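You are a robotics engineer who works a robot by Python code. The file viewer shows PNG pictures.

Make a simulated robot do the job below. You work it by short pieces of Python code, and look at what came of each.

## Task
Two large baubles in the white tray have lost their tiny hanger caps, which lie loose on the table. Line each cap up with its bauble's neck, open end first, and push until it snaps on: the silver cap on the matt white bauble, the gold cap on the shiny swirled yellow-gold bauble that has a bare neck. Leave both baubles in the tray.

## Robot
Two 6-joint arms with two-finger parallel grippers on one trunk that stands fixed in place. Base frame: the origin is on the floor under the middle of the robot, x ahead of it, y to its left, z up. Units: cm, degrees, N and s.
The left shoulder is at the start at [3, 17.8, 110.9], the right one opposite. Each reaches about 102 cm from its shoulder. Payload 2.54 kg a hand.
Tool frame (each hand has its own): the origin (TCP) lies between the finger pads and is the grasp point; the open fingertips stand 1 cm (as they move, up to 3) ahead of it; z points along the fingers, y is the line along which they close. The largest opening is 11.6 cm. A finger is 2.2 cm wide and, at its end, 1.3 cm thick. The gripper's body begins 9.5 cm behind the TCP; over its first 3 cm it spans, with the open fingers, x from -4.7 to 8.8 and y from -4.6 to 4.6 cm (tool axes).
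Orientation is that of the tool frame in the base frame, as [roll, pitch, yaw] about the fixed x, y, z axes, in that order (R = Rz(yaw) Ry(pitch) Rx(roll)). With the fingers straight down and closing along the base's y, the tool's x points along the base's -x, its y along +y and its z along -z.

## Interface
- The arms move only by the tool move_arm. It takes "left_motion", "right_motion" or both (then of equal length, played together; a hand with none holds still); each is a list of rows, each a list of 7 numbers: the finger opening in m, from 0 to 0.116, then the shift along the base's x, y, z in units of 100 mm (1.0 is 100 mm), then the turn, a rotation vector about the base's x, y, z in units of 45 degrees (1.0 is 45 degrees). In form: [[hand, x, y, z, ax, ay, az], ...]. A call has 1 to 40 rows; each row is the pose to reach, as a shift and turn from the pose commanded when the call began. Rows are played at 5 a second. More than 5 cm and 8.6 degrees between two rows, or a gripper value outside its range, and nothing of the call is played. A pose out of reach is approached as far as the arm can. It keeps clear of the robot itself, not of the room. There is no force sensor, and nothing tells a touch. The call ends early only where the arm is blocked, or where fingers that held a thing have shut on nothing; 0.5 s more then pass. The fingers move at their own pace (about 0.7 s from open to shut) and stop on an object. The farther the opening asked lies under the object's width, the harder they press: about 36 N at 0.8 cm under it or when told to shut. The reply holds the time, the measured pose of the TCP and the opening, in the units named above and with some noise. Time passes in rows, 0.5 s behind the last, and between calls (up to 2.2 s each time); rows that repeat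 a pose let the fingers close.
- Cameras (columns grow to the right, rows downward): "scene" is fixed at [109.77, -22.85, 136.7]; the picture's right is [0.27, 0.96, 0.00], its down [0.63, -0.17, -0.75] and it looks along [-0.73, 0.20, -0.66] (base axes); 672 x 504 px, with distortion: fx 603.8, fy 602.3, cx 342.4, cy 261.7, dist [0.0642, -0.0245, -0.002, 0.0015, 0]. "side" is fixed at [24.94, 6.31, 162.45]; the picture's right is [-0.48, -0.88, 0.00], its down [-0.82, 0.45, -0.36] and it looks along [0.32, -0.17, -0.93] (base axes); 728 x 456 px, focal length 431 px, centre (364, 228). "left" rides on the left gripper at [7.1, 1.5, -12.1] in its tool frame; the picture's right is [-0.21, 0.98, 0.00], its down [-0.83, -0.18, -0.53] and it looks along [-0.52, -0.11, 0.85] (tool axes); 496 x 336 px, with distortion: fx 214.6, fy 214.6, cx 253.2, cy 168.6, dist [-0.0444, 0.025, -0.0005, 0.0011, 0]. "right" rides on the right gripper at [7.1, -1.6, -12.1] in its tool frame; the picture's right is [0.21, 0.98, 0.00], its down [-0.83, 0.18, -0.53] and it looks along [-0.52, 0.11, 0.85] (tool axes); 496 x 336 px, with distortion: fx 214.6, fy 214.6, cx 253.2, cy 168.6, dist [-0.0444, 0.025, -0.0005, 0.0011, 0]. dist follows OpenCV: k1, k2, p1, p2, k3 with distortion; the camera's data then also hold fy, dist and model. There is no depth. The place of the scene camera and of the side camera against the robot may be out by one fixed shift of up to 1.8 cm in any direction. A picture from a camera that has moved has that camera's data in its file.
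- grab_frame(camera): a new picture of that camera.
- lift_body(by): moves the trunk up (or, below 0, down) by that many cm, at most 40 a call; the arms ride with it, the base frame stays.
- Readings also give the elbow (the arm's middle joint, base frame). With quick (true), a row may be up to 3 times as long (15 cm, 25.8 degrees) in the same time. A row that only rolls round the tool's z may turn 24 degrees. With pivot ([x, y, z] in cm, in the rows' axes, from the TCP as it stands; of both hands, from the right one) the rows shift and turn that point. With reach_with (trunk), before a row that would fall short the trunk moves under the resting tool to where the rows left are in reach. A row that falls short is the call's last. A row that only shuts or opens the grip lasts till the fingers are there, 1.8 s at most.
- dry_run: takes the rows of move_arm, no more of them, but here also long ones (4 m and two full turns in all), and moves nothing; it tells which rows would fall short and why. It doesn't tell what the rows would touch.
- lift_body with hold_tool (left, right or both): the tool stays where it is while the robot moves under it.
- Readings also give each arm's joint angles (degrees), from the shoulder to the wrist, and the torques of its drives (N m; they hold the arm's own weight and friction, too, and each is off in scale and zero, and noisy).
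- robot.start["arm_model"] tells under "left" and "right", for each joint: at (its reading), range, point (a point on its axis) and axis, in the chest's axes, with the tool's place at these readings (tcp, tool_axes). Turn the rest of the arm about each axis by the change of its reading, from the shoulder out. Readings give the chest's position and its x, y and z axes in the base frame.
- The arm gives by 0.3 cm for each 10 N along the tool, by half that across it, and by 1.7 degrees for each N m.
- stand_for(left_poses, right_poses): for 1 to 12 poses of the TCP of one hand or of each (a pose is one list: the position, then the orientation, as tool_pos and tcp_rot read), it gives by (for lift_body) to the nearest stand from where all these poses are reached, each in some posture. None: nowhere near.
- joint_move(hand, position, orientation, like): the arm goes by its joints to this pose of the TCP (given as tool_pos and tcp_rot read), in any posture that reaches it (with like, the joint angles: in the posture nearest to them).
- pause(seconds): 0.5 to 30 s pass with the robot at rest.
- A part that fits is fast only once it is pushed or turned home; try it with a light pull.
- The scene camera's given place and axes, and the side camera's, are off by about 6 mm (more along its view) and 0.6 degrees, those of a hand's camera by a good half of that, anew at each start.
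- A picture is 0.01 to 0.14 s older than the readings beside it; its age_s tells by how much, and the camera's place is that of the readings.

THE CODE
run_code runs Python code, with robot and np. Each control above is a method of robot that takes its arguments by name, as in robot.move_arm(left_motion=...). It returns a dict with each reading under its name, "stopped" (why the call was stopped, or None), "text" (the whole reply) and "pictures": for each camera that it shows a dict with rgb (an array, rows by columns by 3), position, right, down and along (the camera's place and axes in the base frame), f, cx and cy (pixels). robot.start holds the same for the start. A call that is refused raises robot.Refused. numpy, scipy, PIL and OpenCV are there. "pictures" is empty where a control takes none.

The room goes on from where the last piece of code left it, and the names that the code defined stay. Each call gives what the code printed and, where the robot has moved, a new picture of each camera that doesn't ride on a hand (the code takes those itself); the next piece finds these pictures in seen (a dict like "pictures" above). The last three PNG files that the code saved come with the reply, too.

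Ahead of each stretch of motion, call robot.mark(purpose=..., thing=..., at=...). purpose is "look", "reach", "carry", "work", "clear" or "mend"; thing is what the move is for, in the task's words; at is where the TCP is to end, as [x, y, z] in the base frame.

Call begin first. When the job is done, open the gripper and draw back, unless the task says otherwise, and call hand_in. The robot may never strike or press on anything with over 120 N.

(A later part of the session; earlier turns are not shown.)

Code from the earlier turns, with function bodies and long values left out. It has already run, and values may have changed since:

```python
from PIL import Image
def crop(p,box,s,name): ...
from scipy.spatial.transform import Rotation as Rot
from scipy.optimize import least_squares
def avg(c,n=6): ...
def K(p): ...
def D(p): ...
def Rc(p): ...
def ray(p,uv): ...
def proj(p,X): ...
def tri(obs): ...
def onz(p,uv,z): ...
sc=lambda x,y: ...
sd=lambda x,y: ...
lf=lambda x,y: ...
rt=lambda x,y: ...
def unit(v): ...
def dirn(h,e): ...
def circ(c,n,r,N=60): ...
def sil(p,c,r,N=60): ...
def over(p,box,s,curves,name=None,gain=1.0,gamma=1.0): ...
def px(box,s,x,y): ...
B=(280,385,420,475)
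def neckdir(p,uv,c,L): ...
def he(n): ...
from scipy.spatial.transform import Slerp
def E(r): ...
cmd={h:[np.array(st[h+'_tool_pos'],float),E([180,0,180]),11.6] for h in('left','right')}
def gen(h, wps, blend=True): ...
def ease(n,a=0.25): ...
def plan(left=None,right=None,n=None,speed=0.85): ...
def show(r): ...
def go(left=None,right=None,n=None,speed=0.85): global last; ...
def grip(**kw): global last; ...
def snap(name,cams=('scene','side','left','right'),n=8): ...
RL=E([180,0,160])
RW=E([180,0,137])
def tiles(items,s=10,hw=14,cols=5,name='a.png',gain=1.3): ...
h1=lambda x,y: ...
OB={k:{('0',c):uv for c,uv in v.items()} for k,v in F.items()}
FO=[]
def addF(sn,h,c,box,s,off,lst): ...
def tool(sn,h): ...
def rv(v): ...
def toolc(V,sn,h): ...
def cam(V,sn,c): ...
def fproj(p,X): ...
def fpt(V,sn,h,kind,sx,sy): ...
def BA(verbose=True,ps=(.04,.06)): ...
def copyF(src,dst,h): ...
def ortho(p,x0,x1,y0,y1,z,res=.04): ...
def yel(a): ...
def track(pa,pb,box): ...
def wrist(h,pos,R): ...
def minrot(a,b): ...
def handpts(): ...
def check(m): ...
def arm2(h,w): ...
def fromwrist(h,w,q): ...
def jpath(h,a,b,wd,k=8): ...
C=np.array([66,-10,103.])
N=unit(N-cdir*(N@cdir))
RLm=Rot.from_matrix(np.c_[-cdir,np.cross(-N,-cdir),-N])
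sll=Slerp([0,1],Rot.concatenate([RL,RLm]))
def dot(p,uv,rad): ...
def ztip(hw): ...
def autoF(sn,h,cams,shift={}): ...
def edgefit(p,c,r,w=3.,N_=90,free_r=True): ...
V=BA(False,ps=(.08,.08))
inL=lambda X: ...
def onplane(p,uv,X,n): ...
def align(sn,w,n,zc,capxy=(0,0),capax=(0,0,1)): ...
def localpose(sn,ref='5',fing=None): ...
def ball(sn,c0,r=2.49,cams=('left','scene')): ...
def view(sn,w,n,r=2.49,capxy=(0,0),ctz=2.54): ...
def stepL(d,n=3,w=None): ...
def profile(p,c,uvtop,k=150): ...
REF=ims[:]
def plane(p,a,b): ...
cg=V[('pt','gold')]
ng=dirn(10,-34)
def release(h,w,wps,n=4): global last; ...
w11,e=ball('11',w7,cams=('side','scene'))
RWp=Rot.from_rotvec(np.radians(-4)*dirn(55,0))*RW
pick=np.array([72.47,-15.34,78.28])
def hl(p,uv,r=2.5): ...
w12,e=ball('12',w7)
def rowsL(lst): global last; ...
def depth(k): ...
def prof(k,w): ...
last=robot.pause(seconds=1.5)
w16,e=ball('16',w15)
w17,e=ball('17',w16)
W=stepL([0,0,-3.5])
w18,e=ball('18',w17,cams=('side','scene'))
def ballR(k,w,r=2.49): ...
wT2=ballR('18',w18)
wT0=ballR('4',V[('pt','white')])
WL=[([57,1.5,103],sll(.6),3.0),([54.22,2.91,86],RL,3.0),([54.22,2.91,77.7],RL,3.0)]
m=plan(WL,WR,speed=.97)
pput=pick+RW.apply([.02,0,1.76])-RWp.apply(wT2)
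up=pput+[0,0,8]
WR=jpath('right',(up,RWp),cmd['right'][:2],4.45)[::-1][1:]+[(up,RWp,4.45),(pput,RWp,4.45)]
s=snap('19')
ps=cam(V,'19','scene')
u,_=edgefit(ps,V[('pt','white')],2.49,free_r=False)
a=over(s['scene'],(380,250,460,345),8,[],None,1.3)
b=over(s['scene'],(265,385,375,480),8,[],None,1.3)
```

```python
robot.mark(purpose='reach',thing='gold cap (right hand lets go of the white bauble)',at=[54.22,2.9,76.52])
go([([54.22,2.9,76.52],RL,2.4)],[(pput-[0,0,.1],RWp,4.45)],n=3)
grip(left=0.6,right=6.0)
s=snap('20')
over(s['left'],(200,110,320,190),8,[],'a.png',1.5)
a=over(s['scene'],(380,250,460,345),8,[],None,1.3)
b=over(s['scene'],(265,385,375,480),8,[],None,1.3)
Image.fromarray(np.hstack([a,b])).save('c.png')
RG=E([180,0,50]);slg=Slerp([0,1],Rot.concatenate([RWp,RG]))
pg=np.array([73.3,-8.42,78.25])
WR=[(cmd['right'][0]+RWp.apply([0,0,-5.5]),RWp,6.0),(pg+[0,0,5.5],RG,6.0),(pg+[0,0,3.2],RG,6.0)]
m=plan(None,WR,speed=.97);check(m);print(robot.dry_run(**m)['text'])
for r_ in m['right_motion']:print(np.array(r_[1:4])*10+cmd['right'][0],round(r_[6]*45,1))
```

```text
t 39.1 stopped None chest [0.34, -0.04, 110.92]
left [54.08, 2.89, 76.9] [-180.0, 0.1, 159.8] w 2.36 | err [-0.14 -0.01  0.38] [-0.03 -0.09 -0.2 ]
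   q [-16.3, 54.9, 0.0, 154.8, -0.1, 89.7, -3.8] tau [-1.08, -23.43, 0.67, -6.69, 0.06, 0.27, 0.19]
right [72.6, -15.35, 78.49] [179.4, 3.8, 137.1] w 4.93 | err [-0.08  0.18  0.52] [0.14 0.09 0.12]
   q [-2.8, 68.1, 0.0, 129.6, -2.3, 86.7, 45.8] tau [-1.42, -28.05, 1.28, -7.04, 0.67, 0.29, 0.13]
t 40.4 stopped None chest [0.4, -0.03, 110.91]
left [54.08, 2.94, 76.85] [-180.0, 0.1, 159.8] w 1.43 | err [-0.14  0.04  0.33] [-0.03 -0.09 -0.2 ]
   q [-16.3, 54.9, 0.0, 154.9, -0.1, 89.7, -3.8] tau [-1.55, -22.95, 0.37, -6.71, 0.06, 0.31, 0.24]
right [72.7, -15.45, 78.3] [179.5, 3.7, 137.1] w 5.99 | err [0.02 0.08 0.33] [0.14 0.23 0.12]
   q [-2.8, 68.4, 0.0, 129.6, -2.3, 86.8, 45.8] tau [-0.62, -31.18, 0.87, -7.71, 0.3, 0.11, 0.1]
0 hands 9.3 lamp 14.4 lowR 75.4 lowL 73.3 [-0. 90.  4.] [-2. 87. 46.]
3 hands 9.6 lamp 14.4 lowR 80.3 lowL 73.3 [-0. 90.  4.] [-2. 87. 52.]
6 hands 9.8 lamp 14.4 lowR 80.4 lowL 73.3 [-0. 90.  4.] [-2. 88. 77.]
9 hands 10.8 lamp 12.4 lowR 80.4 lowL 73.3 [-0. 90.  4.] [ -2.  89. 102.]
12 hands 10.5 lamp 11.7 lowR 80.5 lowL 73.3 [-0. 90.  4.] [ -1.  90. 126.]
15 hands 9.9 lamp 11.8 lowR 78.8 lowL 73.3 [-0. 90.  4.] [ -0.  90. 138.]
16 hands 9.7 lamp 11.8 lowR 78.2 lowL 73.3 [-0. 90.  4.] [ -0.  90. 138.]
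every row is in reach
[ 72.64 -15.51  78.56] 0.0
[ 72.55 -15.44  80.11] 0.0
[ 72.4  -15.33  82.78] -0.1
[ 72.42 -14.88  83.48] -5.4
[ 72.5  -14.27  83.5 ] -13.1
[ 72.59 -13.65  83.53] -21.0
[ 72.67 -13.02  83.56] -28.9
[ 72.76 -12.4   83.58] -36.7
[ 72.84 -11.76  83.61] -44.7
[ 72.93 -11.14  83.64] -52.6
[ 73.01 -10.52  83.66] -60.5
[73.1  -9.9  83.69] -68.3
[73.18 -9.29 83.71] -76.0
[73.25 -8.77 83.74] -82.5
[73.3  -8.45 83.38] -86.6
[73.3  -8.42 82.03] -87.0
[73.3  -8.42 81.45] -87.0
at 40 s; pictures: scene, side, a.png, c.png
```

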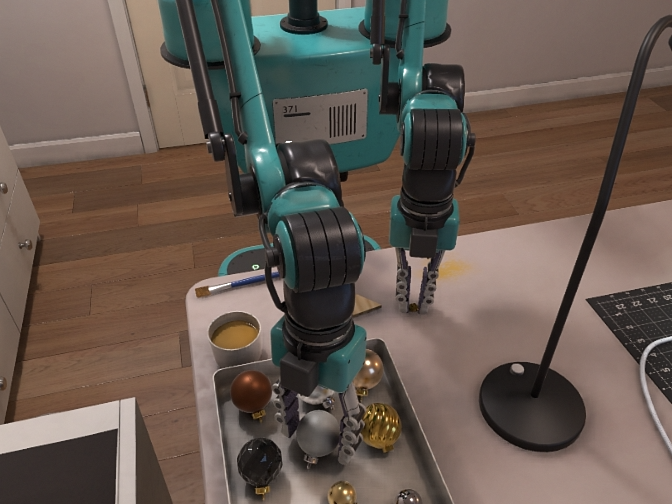

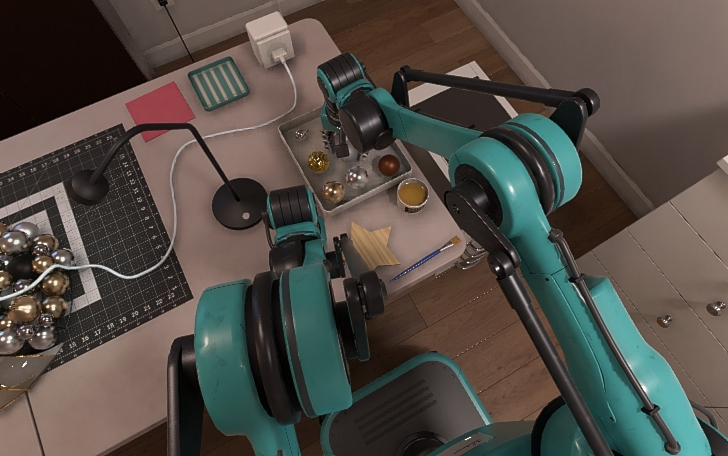

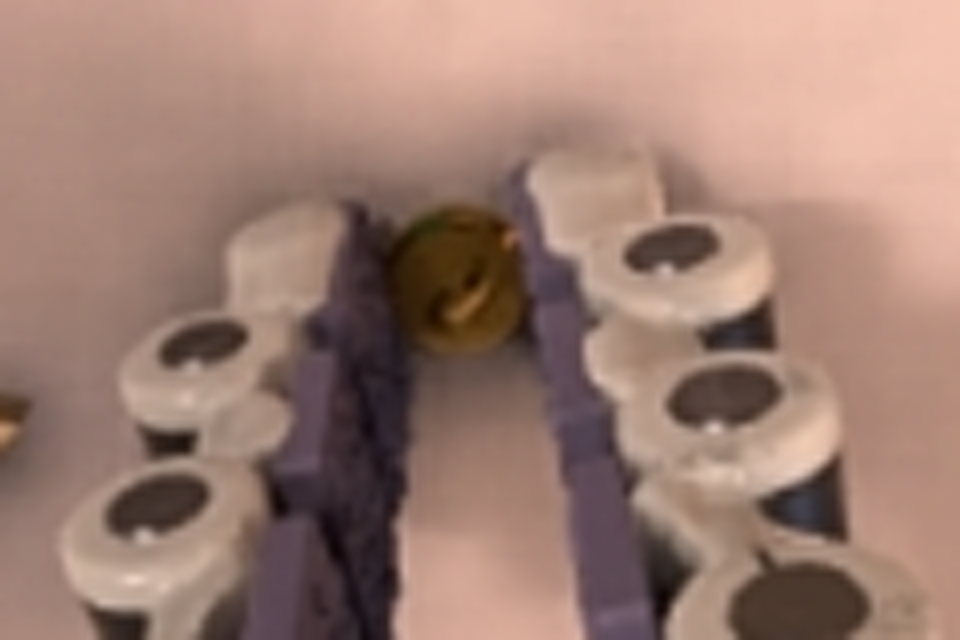

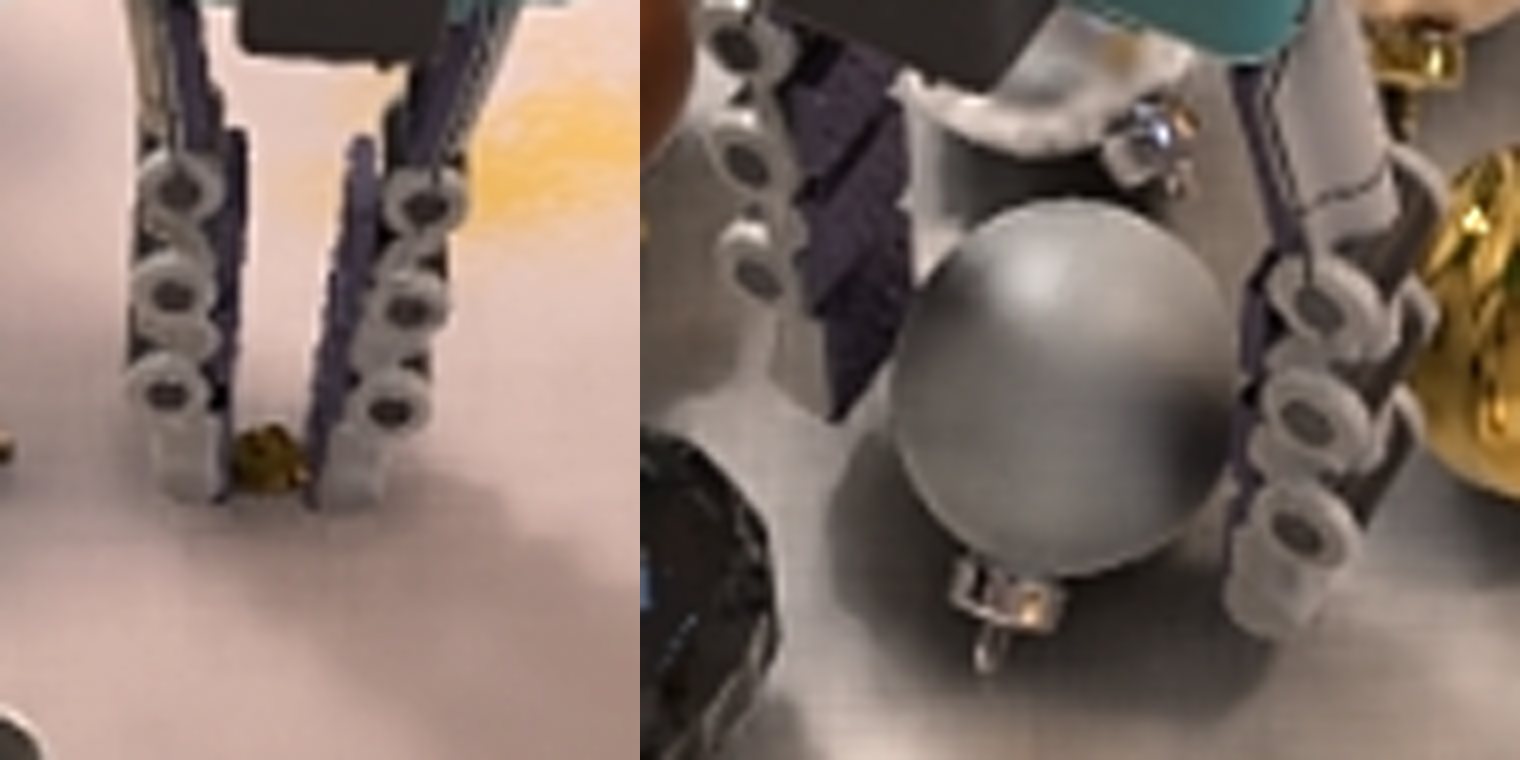

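```python
robot.mark(purpose='reach',thing='shiny swirled yellow-gold bauble',at=[float(x) for x in pg])
go(None,WR,speed=.97)
s=snap('21')
p=cam(V,'21','right');tr,Rr=toolc(V,'21','right');print(tr)
over(p,(150,50,370,220),5,[sil(p,cg,2.49),circ(cg+ng*2.95,ng,.65),np.array([[x,-4.25,77.7] for x in range(64,80)])],'a.png',1.3)
over(s['scene'],(280,350,450,490),6,[],'b.png',1.3);
```

```text
t 44.3 stopped None chest [0.34, -0.08, 110.73]
left [54.08, 2.94, 76.85] [-180.0, 0.1, 159.8] w 1.43 | err [-0.14  0.04  0.33] [-0.03 -0.09 -0.2 ]
   q [-16.3, 54.9, 0.0, 154.9, -0.1, 89.7, -3.8] tau [-1.05, -22.77, 0.59, -6.57, -0.04, 0.36, 0.17]
right [73.17, -8.31, 81.71] [-180.0, 0.0, 50.1] w 5.99 | err [-0.13  0.11  0.26] [0.  0.  0.1]
   q [-7.7, 68.2, 0.0, 122.3, 0.0, 89.8, 137.7] tau [-0.55, -30.15, 1.11, -8.3, 0.35, 0.16, 0.04]
[73.32 -8.42 81.43]
at 44 s; pictures: scene, side, a.png, b.png
```

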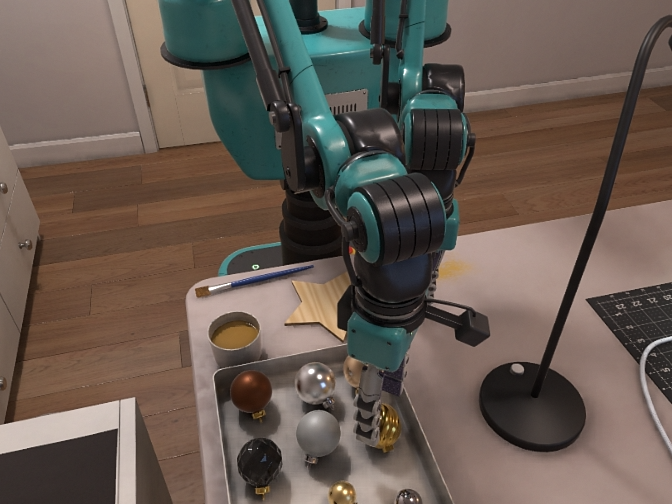

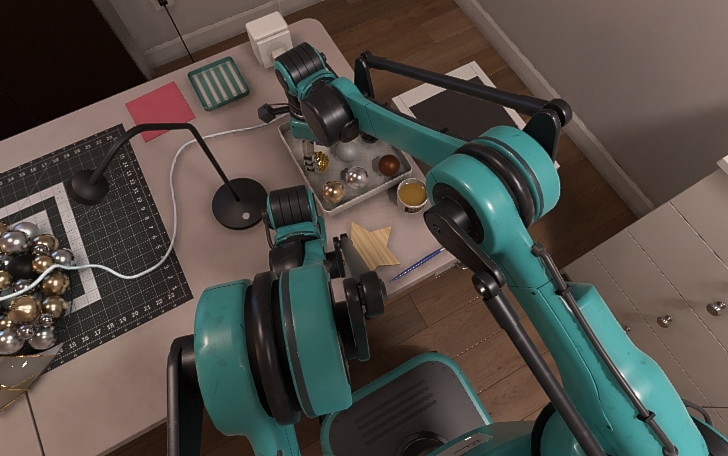

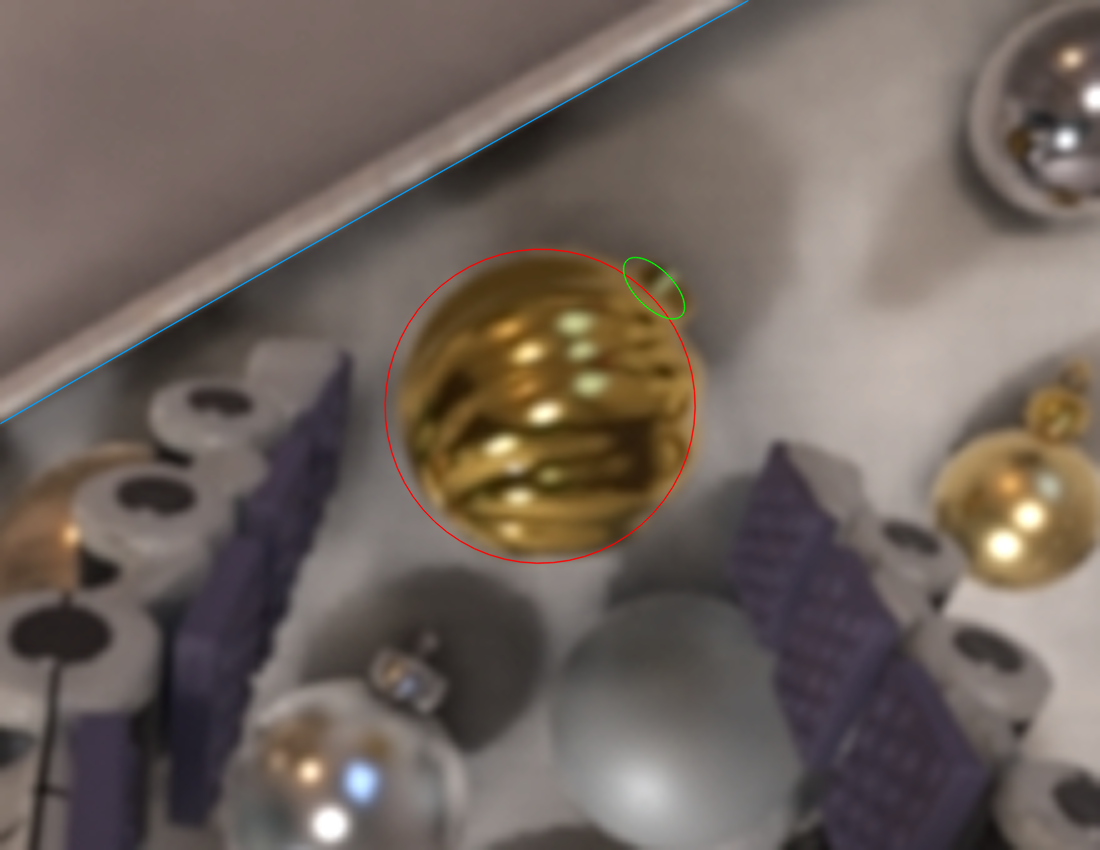

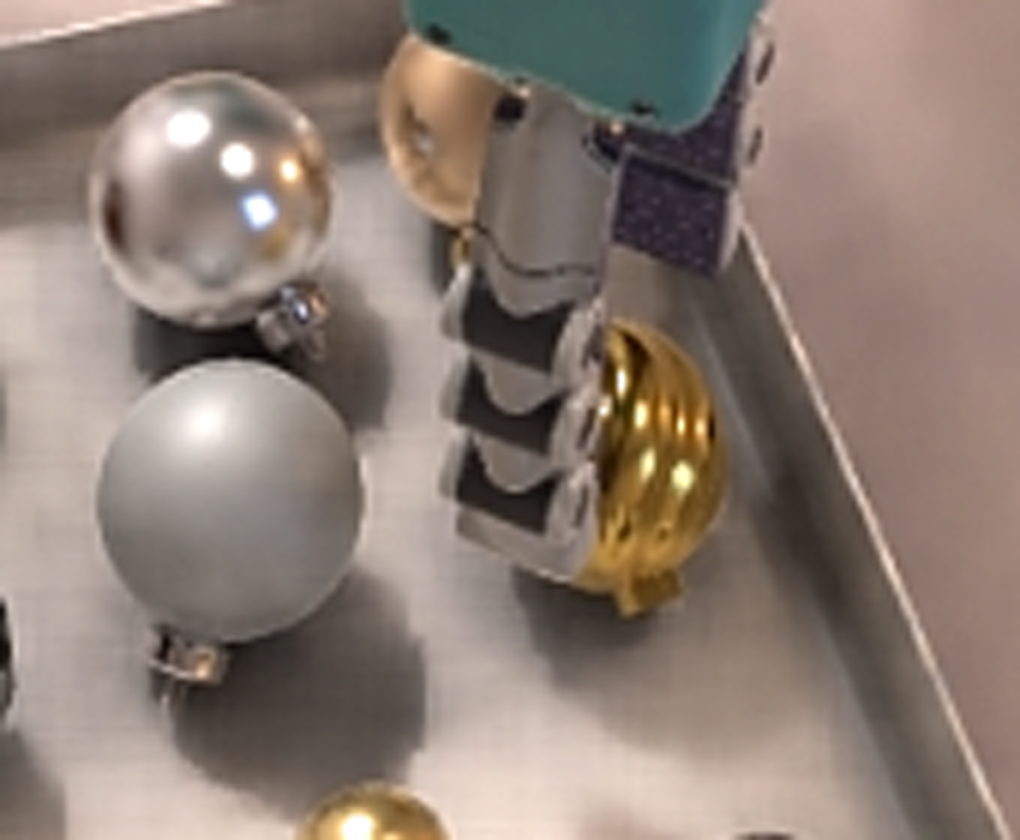

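```python
g=onz(p,px((150,50),5,551,406),76.75);gt=Rr.T@(g-tr);print(g,gt)
pg2=cmd['right'][0]+RG.apply([gt[0]-.08,gt[1],0]);pg2[2]=78.33;print(pg2)
go(None,[(pg2+[0,0,2],RG,5.9),(pg2,RG,5.8)],n=4)
grip(right=4.45)
s=snap('22')
p=cam(V,'22','right');tr,Rr=toolc(V,'22','right');print(tr)
over(p,(180,70,350,210),7,[],'a.png',1.3)
over(s['scene'],(280,350,450,490),6,[],'b.png',1.3);
```

```text
[73.43 -8.35 76.75] [0.14 0.03 4.68]
[73.36 -8.4  78.33]
t 45.9 stopped None chest [0.34, -0.08, 110.73]
left [54.08, 2.94, 76.85] [-180.0, 0.1, 159.8] w 1.43 | err [-0.14  0.04  0.33] [-0.03 -0.09 -0.2 ]
   q [-16.3, 54.9, 0.0, 154.9, -0.1, 89.7, -3.8] tau [-1.0, -23.42, 0.74, -6.78, -0.02, 0.41, 0.22]
right [73.31, -8.14, 78.57] [-180.0, 0.0, 50.1] w 5.99 | err [-0.05  0.26  0.24] [0.  0.  0.1]
   q [-7.8, 71.9, 0.0, 124.2, 0.0, 89.8, 137.7] tau [-0.14, -30.62, 1.22, -8.8, 0.37, 0.19, 0.1]
t 47.0 stopped None chest [0.33, -0.08, 110.73]
left [54.08, 2.94, 76.85] [-180.0, 0.1, 159.8] w 1.43 | err [-0.14  0.04  0.33] [-0.03 -0.09 -0.2 ]
   q [-16.3, 54.9, 0.0, 154.9, -0.1, 89.7, -3.8] tau [-0.99, -23.0, 0.79, -6.29, -0.01, 0.43, 0.23]
right [73.3, -8.13, 78.58] [-179.9, 0.0, 50.1] w 4.91 | err [-0.06  0.27  0.25] [0.06 0.08 0.1 ]
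   q [-7.8, 71.9, 0.0, 124.2, 0.0, 89.9, 137.7] tau [-0.69, -30.94, 0.98, -8.36, 0.41, 0.27, 0.15]
[73.32 -8.45 78.46]
at 47 s; pictures: scene, side, a.png, b.png
```

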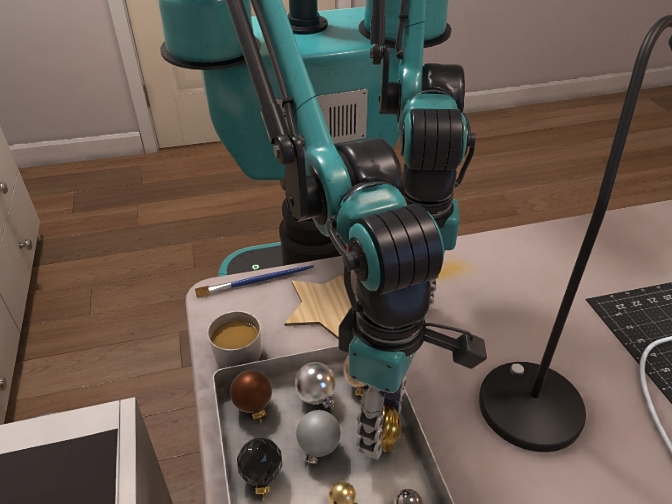

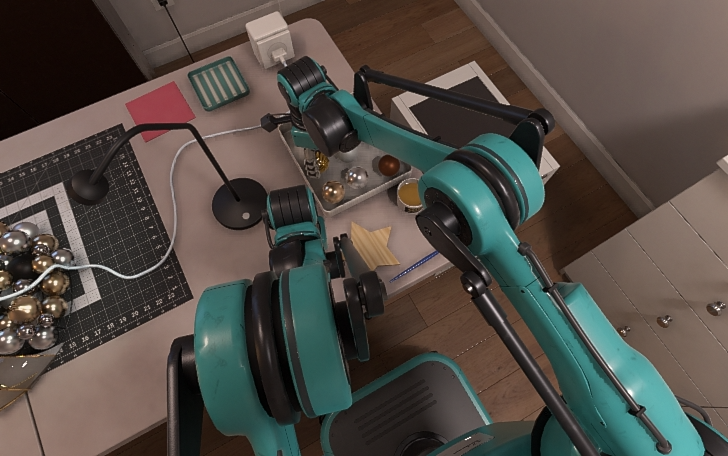

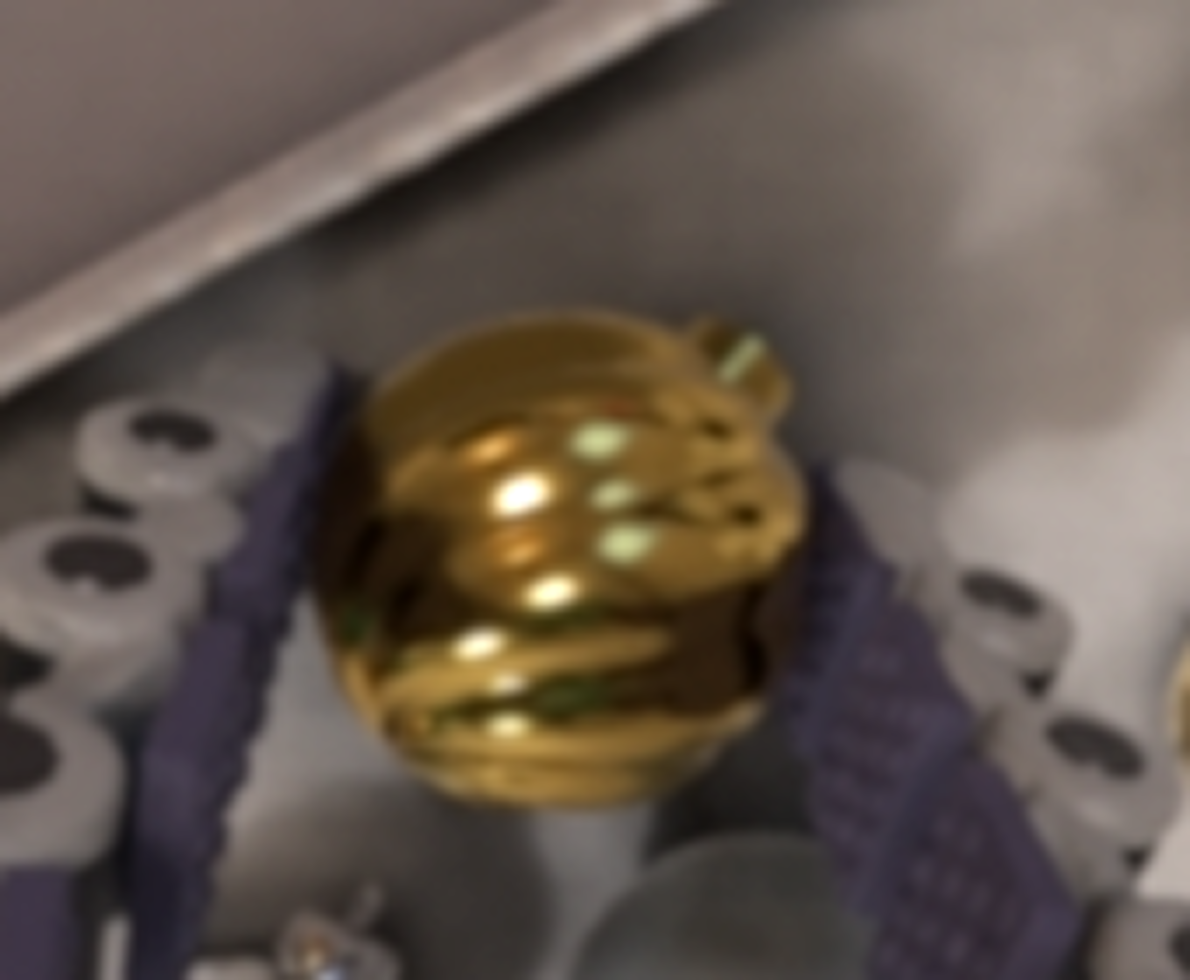

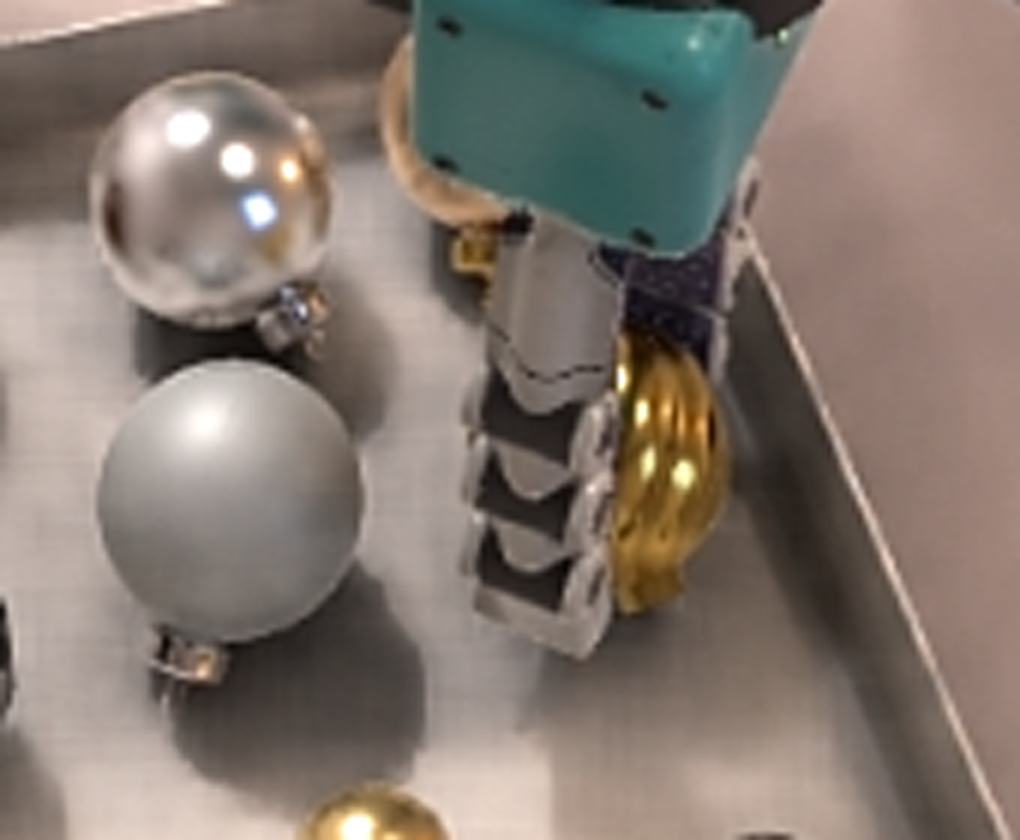

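```python
ps=cam(V,'0','scene')
gc,e1=tri([(p,px((180,70),7,560,558)),(ps,px(B,8,797,324)),(cam(V,'0','side'),OB['gold'][('0','side')])])
gn,e2=tri([(p,px((180,70),7,747,353)),(ps,px((345,390),9,398,546))])
print(gc,e1,gn,e2,np.linalg.norm(gn-gc),he(unit(gn-gc)))
gc_r=onplane(p,px((180,70),7,560,558),tr+Rr@[0,0,1.72],Rr[:,2]);print('centre in tool',Rr.T@(gc_r-tr),[he(n) for n in neckdir(p,px((180,70),7,747,353),gc_r,2.95)[0]])
ng=dirn(10,-33);gT=np.array([.05,0,1.72]);ngT=RG.inv().apply(ng);print(ngT)
xs,ys,zs=np.meshgrid(np.linspace(-1.1,1.1,9),np.linspace(2.46,3.76,6),np.linspace(-5,2.68,30));fp=np.c_[xs.ravel(),ys.ravel(),zs.ravel()]
kn=np.array([[x,3.7+.85*np.cos(a),z+.85*np.sin(a)] for x in(-1.2,0,1.2) for z in(0,-2.4,-4.8) for a in np.arange(0,6.3,.4)]);fp=np.vstack([fp,kn]);fp=np.vstack([fp,fp*[1,-1,1]])
for ph in range(-60,61,15):
    Rg=Rot.from_rotvec(N*np.radians(ph))*minrot(ng,N)*RG
    q=RLm.inv().apply(Rg.apply(fp-gT))+[0,0,5.75]
    dd=np.linalg.norm(np.maximum(np.c_[abs(q[:,0])-1.1,abs(q[:,1])-2.9,q[:,2]-2.8],0),axis=1).min()
    hi=q[q[:,2]<3.3]
    print(ph,Rg.apply([0,0,1]),round(np.degrees((Rg*RG.inv()).magnitude())),wrist('right',C-Rg.apply(gT),Rg),'clear %.2f'%dd,'finger x',hi[:,0].min().round(1),hi[:,0].max().round(1),'y',hi[:,1].min().round(1),hi[:,1].max().round(1))
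```

```text
[73.21 -8.42 76.67] [0.09, 0.04, 0.07] [75.7  -7.98 75.22] [0.0, 0.0] 2.9131852135841982 [ 10.1 -29.8]
centre in tool [-0.05 -0.03  1.72] [array([29.1, 15.3]), array([ 11. , -32.6])]
[0.64 0.54 0.54]
-60 [0.48 0.8  0.35] 135 (array([ 53.5 , -31.11,  93.75]), array([111.4 ,  75.08,  -2.97])) clear 0.13 finger x -2.3 -0.8 y -2.9 -1.0
-45 [0.36 0.91 0.2 ] 132 (array([ 56.68, -33.91,  97.62]), array([101.86,  85.41,   7.4 ])) clear 0.32 finger x -2.7 -1.1 y -2.5 -0.8
-30 [0.2  0.98 0.07] 130 (array([ 60.86, -35.64, 101.14]), array([94.05, 95.69, 15.59])) clear 0.44 finger x -2.9 -1.2 y -2.0 -0.4
-15 [ 0.01  1.   -0.04] 129 (array([ 65.75, -36.2 , 104.09]), array([ 87.48, 105.68,  22.56])) clear 0.47 finger x -2.9 -1.3 y -1.3 0.4
0 [-0.19  0.97 -0.13] 128 (array([ 71.02, -35.53, 106.25]), array([ 82.04, 115.43,  28.99])) clear 0.47 finger x -3.0 -1.3 y -0.6 1.1
15 [-0.39  0.9  -0.17] 129 (array([ 76.31, -33.69, 107.49]), array([ 77.85, 125.06,  35.43])) clear 0.41 finger x -3.0 -1.2 y 0.2 1.8
30 [-0.58  0.79 -0.18] 130 (array([ 81.26, -30.8 , 107.71]), array([ 75.25, 134.67,  42.46])) clear 0.29 finger x -2.9 -1.0 y 0.8 2.3
45 [-0.74  0.65 -0.15] 132 (array([ 85.53, -27.05, 106.9 ]), array([ 75.07, 144.29,  51.03])) clear 0.06 finger x -2.5 -0.8 y 1.1 2.7
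60 [-0.87  0.49 -0.08] 135 (array([ 88.83, -22.72, 105.12]), array([ 79.24, 153.73,  63.19])) clear 0.00 finger x -2.0 -0.4 y 1.2 2.9
at 47 s; pictures: none, as the robot has not moved
```

```python
ng=dirn(10.7,-32);gT=np.array([0,0,1.72])
Rg=Rot.from_rotvec(N*np.radians(-32))*minrot(ng,N)*RG
pR=C-Rg.apply(gT);up=pg2+[0,0,8];pL=C+N*(3+2.7+4.3)
WR=[(up,RG,4.45)]+jpath('right',(up,RG),(pR,Rg),4.45)
WL=[([54.22,2.9,85],RL,.6),([55,4,102],sll(.55),.6),(pL,RLm,.6)]
m=plan(WL,WR,speed=.97);print(len(m['left_motion']));check(m)
print(robot.dry_run(**m)['text'])
```

```text
26
0 hands 9.3 lamp 11.8 lowR 75.4 lowL 73.5 [-0. 90.  4.] [ -0.  90. 138.]
3 hands 9.8 lamp 11.8 lowR 80.9 lowL 75.8 [-0. 90.  4.] [  0.  90. 137.]
6 hands 11.3 lamp 13.6 lowR 86.6 lowL 80.8 [-1. 89.  4.] [ 12.  90. 121.]
9 hands 13.9 lamp 14.4 lowR 90.9 lowL 86.9 [-5. 85.  7.] [28. 92. 97.]
12 hands 13.8 lamp 14.4 lowR 94.4 lowL 92.9 [-11.  79.  13.] [45. 95. 76.]
15 hands 12.5 lamp 13.9 lowR 97.0 lowL 98.5 [-19.  74.  18.] [61. 96. 56.]
18 hands 8.4 lamp 13.5 lowR 98.7 lowL 102.5 [-26.  69.  21.] [76. 96. 38.]
21 hands 5.4 lamp 13.6 lowR 96.7 lowL 105.6 [-32.  65.  24.] [89. 94. 22.]
24 hands 4.6 lamp 13.9 lowR 94.4 lowL 107.0 [-35.  63.  25.] [95. 93. 15.]
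25 hands 4.6 lamp 13.9 lowR 94.3 lowL 107.1 [-35.  63.  25.] [95. 93. 15.]
every row is in reach
at 47 s; pictures: scene, side
```

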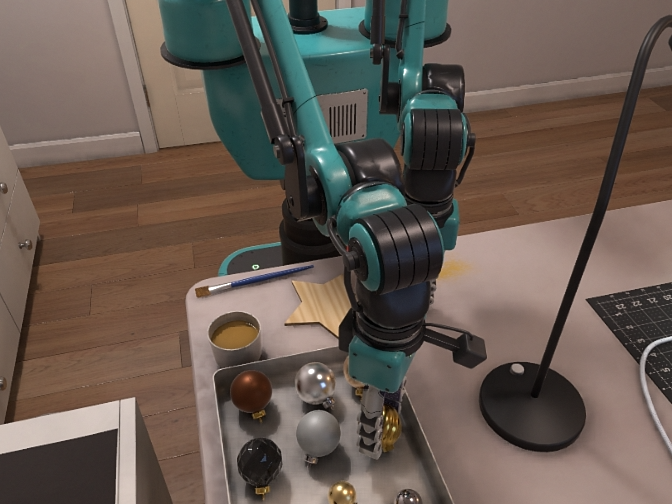

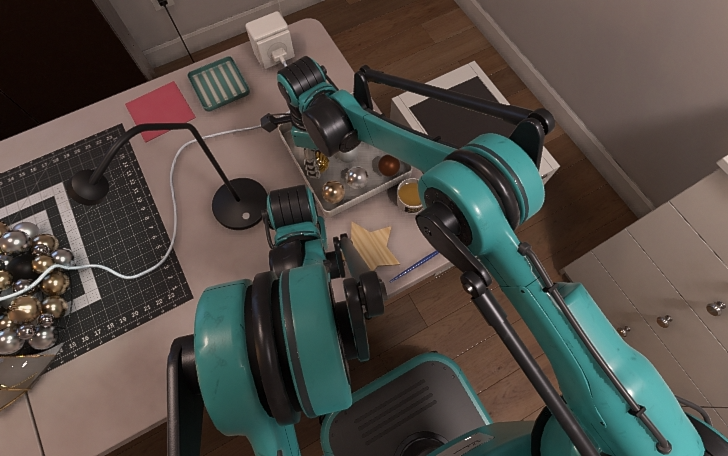

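```python
robot.mark(purpose='carry',thing='gold cap to the neck of the swirled yellow-gold bauble',at=[float(x) for x in pL])
go(WL,WR,speed=.97)
s=snap('23')
over(s['left'],(220,85,300,170),13,[],'a.png',1.3)
over(s['scene'],(320,110,420,235),10,[],'b.png',1.3)
over(s['right'],(180,30,400,210),5,[],'c.png',1.3);
```

```text
t 53.3 stopped None chest [0.42, 0.01, 110.7]
left [62.1, -4.11, 110.4] [-153.2, 35.7, 163.6] w 1.43 | err [-0.19  0.09  0.15] [ 0.04 -0.11 -0.01]
   q [-8.8, 19.2, 0.0, 119.0, 35.6, 62.7, -25.5] tau [-0.15, -20.33, 0.6, -13.87, 1.12, -0.62, 0.19]
right [65.47, -11.53, 103.27] [85.2, -14.3, 167.1] w 4.91 | err [-0.11  0.13  0.41] [-0.17  0.05  0.2 ]
   q [17.2, 59.9, 0.0, 146.1, 94.7, 93.0, 14.4] tau [-0.61, -26.71, 1.26, -5.45, 2.16, 0.23, 0.13]
at 53 s; pictures: scene, side, a.png, b.png, c.png
```

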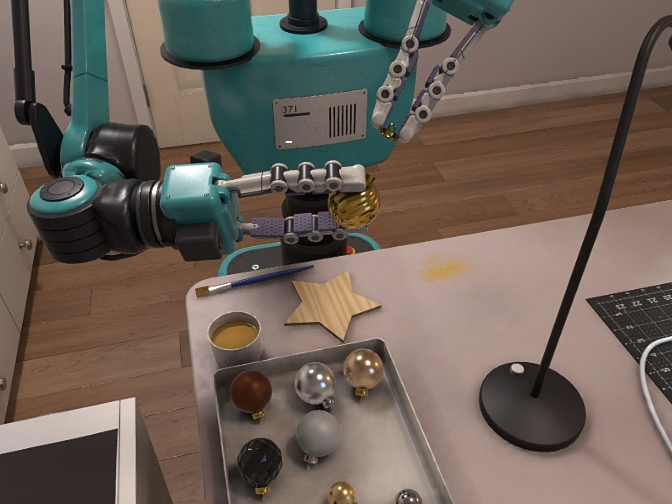

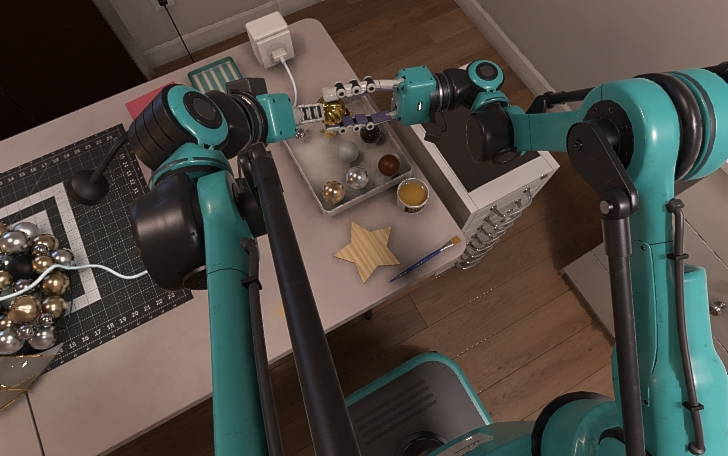

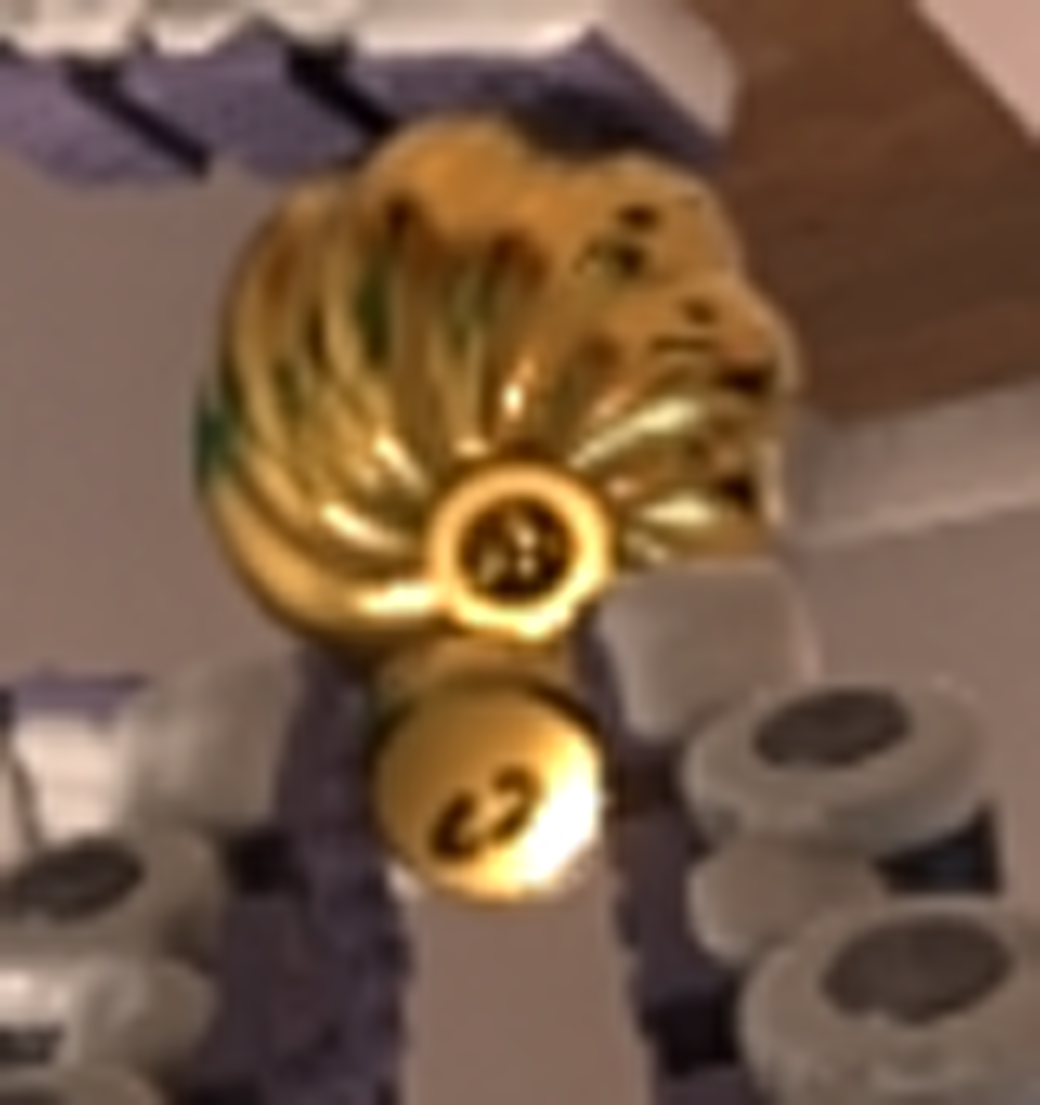

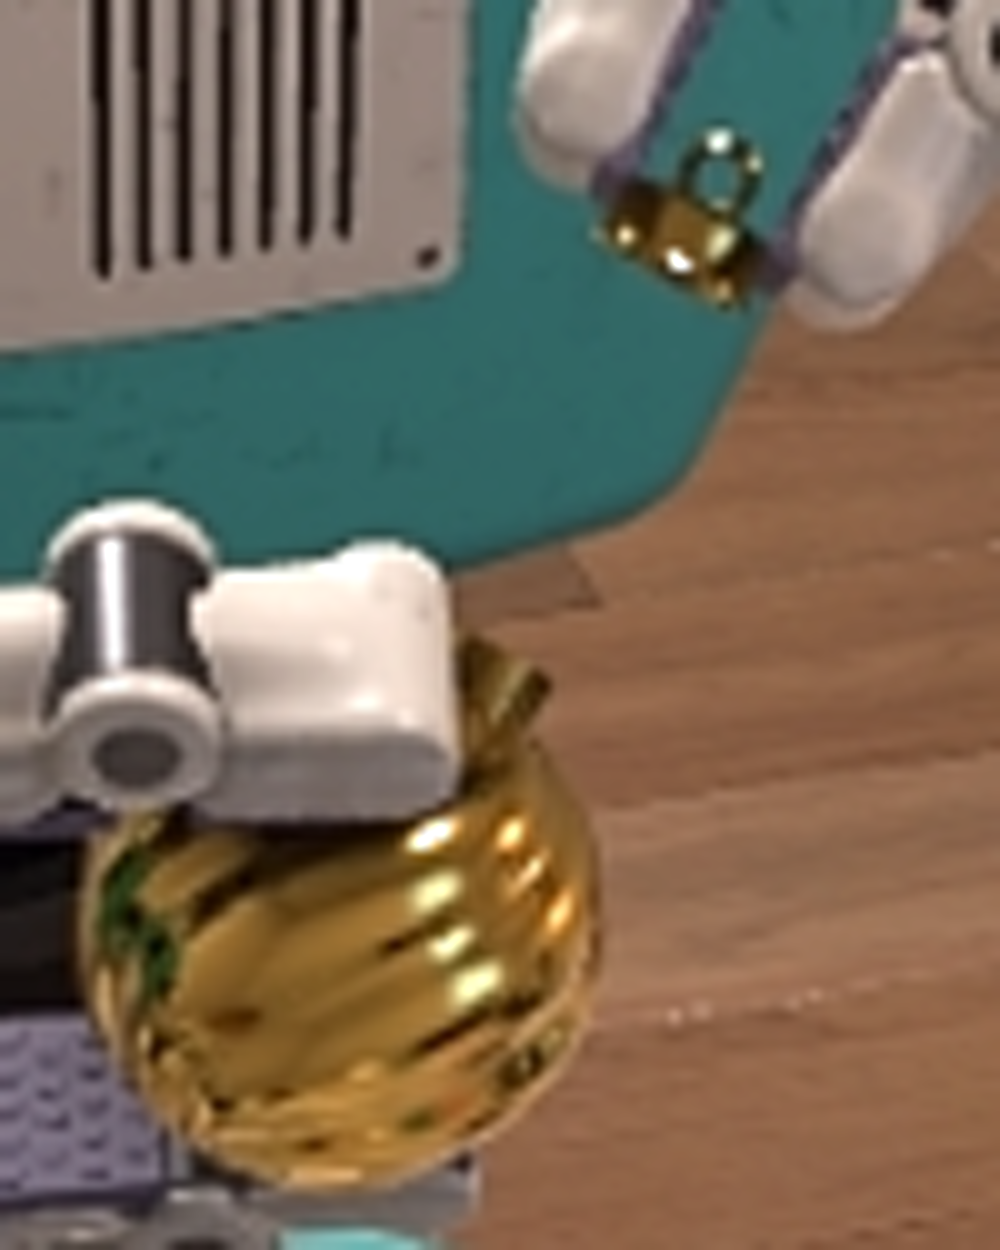

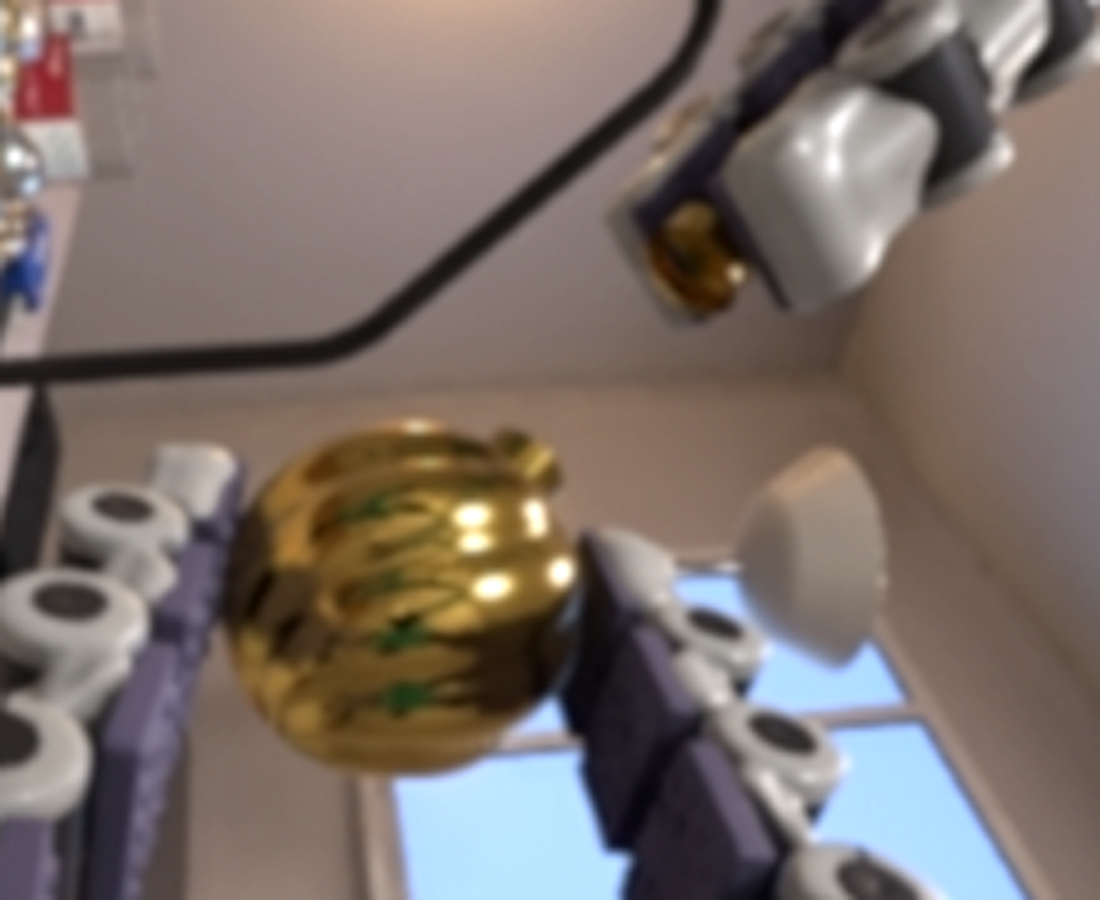

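```python
t,R=localpose('23');pl=cam(V,'23','left');ps=cam(V,'23','scene')
bl=((220,85),13);bs=((320,110),10);br=((180,30),5)
g23,e=tri([(pl,px(*bl,498,412)),(ps,px(*bs,340,930))]);print('ball',inL(g23),e)
g23b,e=ball('23',g23,r=2.45,cams=('left','scene','side'));print('ball auto',inL(g23b),e)
# neck top: ray of the ring centre cut with the scene plane through the neck's top edge
o,nn=plane(ps,px(*bs,554,680),px(*bs,470,635));n23=onplane(pl,px(*bl,518,551),o,nn);print('neck',inL(n23),'corner',inL(onplane(ps,px(*bs,554,680),n23,R[:,0])))
ct,e=tri([(pl,px(*bl,488,797)),(ps,px(*bs,703,211))]);print('cap top',inL(ct),e)
for q in[(598,237),(740,310),(720,178)]:print(q,inL(onplane(ps,px(*bs,*q),t,R[:,0])))
for gg in(g23,g23b):print(np.linalg.norm(n23-gg),R.T@unit(n23-gg))
def rightpose(sn):
    V[('fing',sn,'right')]=np.array([2.49,2.72,0]);V.pop(('pose',sn,'right'),None)
    autoF(sn,'right',['scene']);ob=[f for f in FO if f[0]==sn and f[1]=='right' and f[2]=='scene'];ps=cam(V,sn,'scene');FO[:]=[f for f in FO if f[0]!=sn]
    def f(x):
        V[('pose',sn,'right')]=x;t,R=toolc(V,sn,'right')
        return np.r_[np.concatenate([(fproj(ps,t+R@fpt(V,sn,'right',*o[3:6]))[0]-o[6])/.15 for o in ob]),x[:3]/.12,x[3:]/.1]
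    o=least_squares(f,np.zeros(6),loss='soft_l1');e=f(o.x);print(' right corr',o.x,len(ob),'rms %.2f'%(e[:-6].std()*.15));return toolc(V,sn,'right')
tr,Rr=rightpose('23');pr=cam(V,'23','right');print('axis by right hand',R.T@Rr@RG.inv().apply(ng),'ball',inL(tr+Rr@gT))
nn23=unit(n23-(g23+g23b)/2)
cv=lambda p:[circ(ct,R[:,2],.68),circ(ct+R[:,2]*.68,R[:,2],.77),circ(n23,nn23,.45),circ(n23,nn23,.65),sil(p,(g23+g23b)/2,2.47)]
over(pl,(220,85,300,170),11,cv(pl),'a.png',1.3);over(ps,(320,110,420,235),8,cv(ps),'b.png',1.3);over(pr,(210,50,350,195),7,cv(pr),'c.png',1.3);
```

```text
miss scene 3 1
miss scene 3 1
 pose corr [ 0.05 -0.04 -0.03 -0.03  0.02 -0.02] n 5 rms px 0.09
ball [-0.11  0.17 10.  ] [0.0, 0.0]
 edge inliers 26 rms 0.20 dist 23.64
 edge inliers 27 rms 0.22 dist 56.96
 edge inliers 30 rms 0.22 dist 72.77
ball auto [-0.19  0.14  9.97] [0.04, 0.01, 0.03]
neck [-0.2   0.25  7.02] corner [-0.2   0.84  7.02]
cap top [0.01 0.01 2.59] [0.01, 0.01]
(598, 237) [ 0.   -0.72  3.25]
(740, 310) [0.   0.75 3.22]
(720, 178) [0.   0.02 2.26]
2.9782468277266574 [-0.03  0.03 -1.  ]
2.948185589571964 [-0.    0.04 -1.  ]
miss scene 3 1
 right corr [-0.05  0.16 -0.08 -0.01  0.21  0.02] 5 rms 0.10
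axis by right hand [-0.  0. -1.] ball [-0.04  0.11  9.85]
at 53 s; pictures: a.png, b.png, c.png
```

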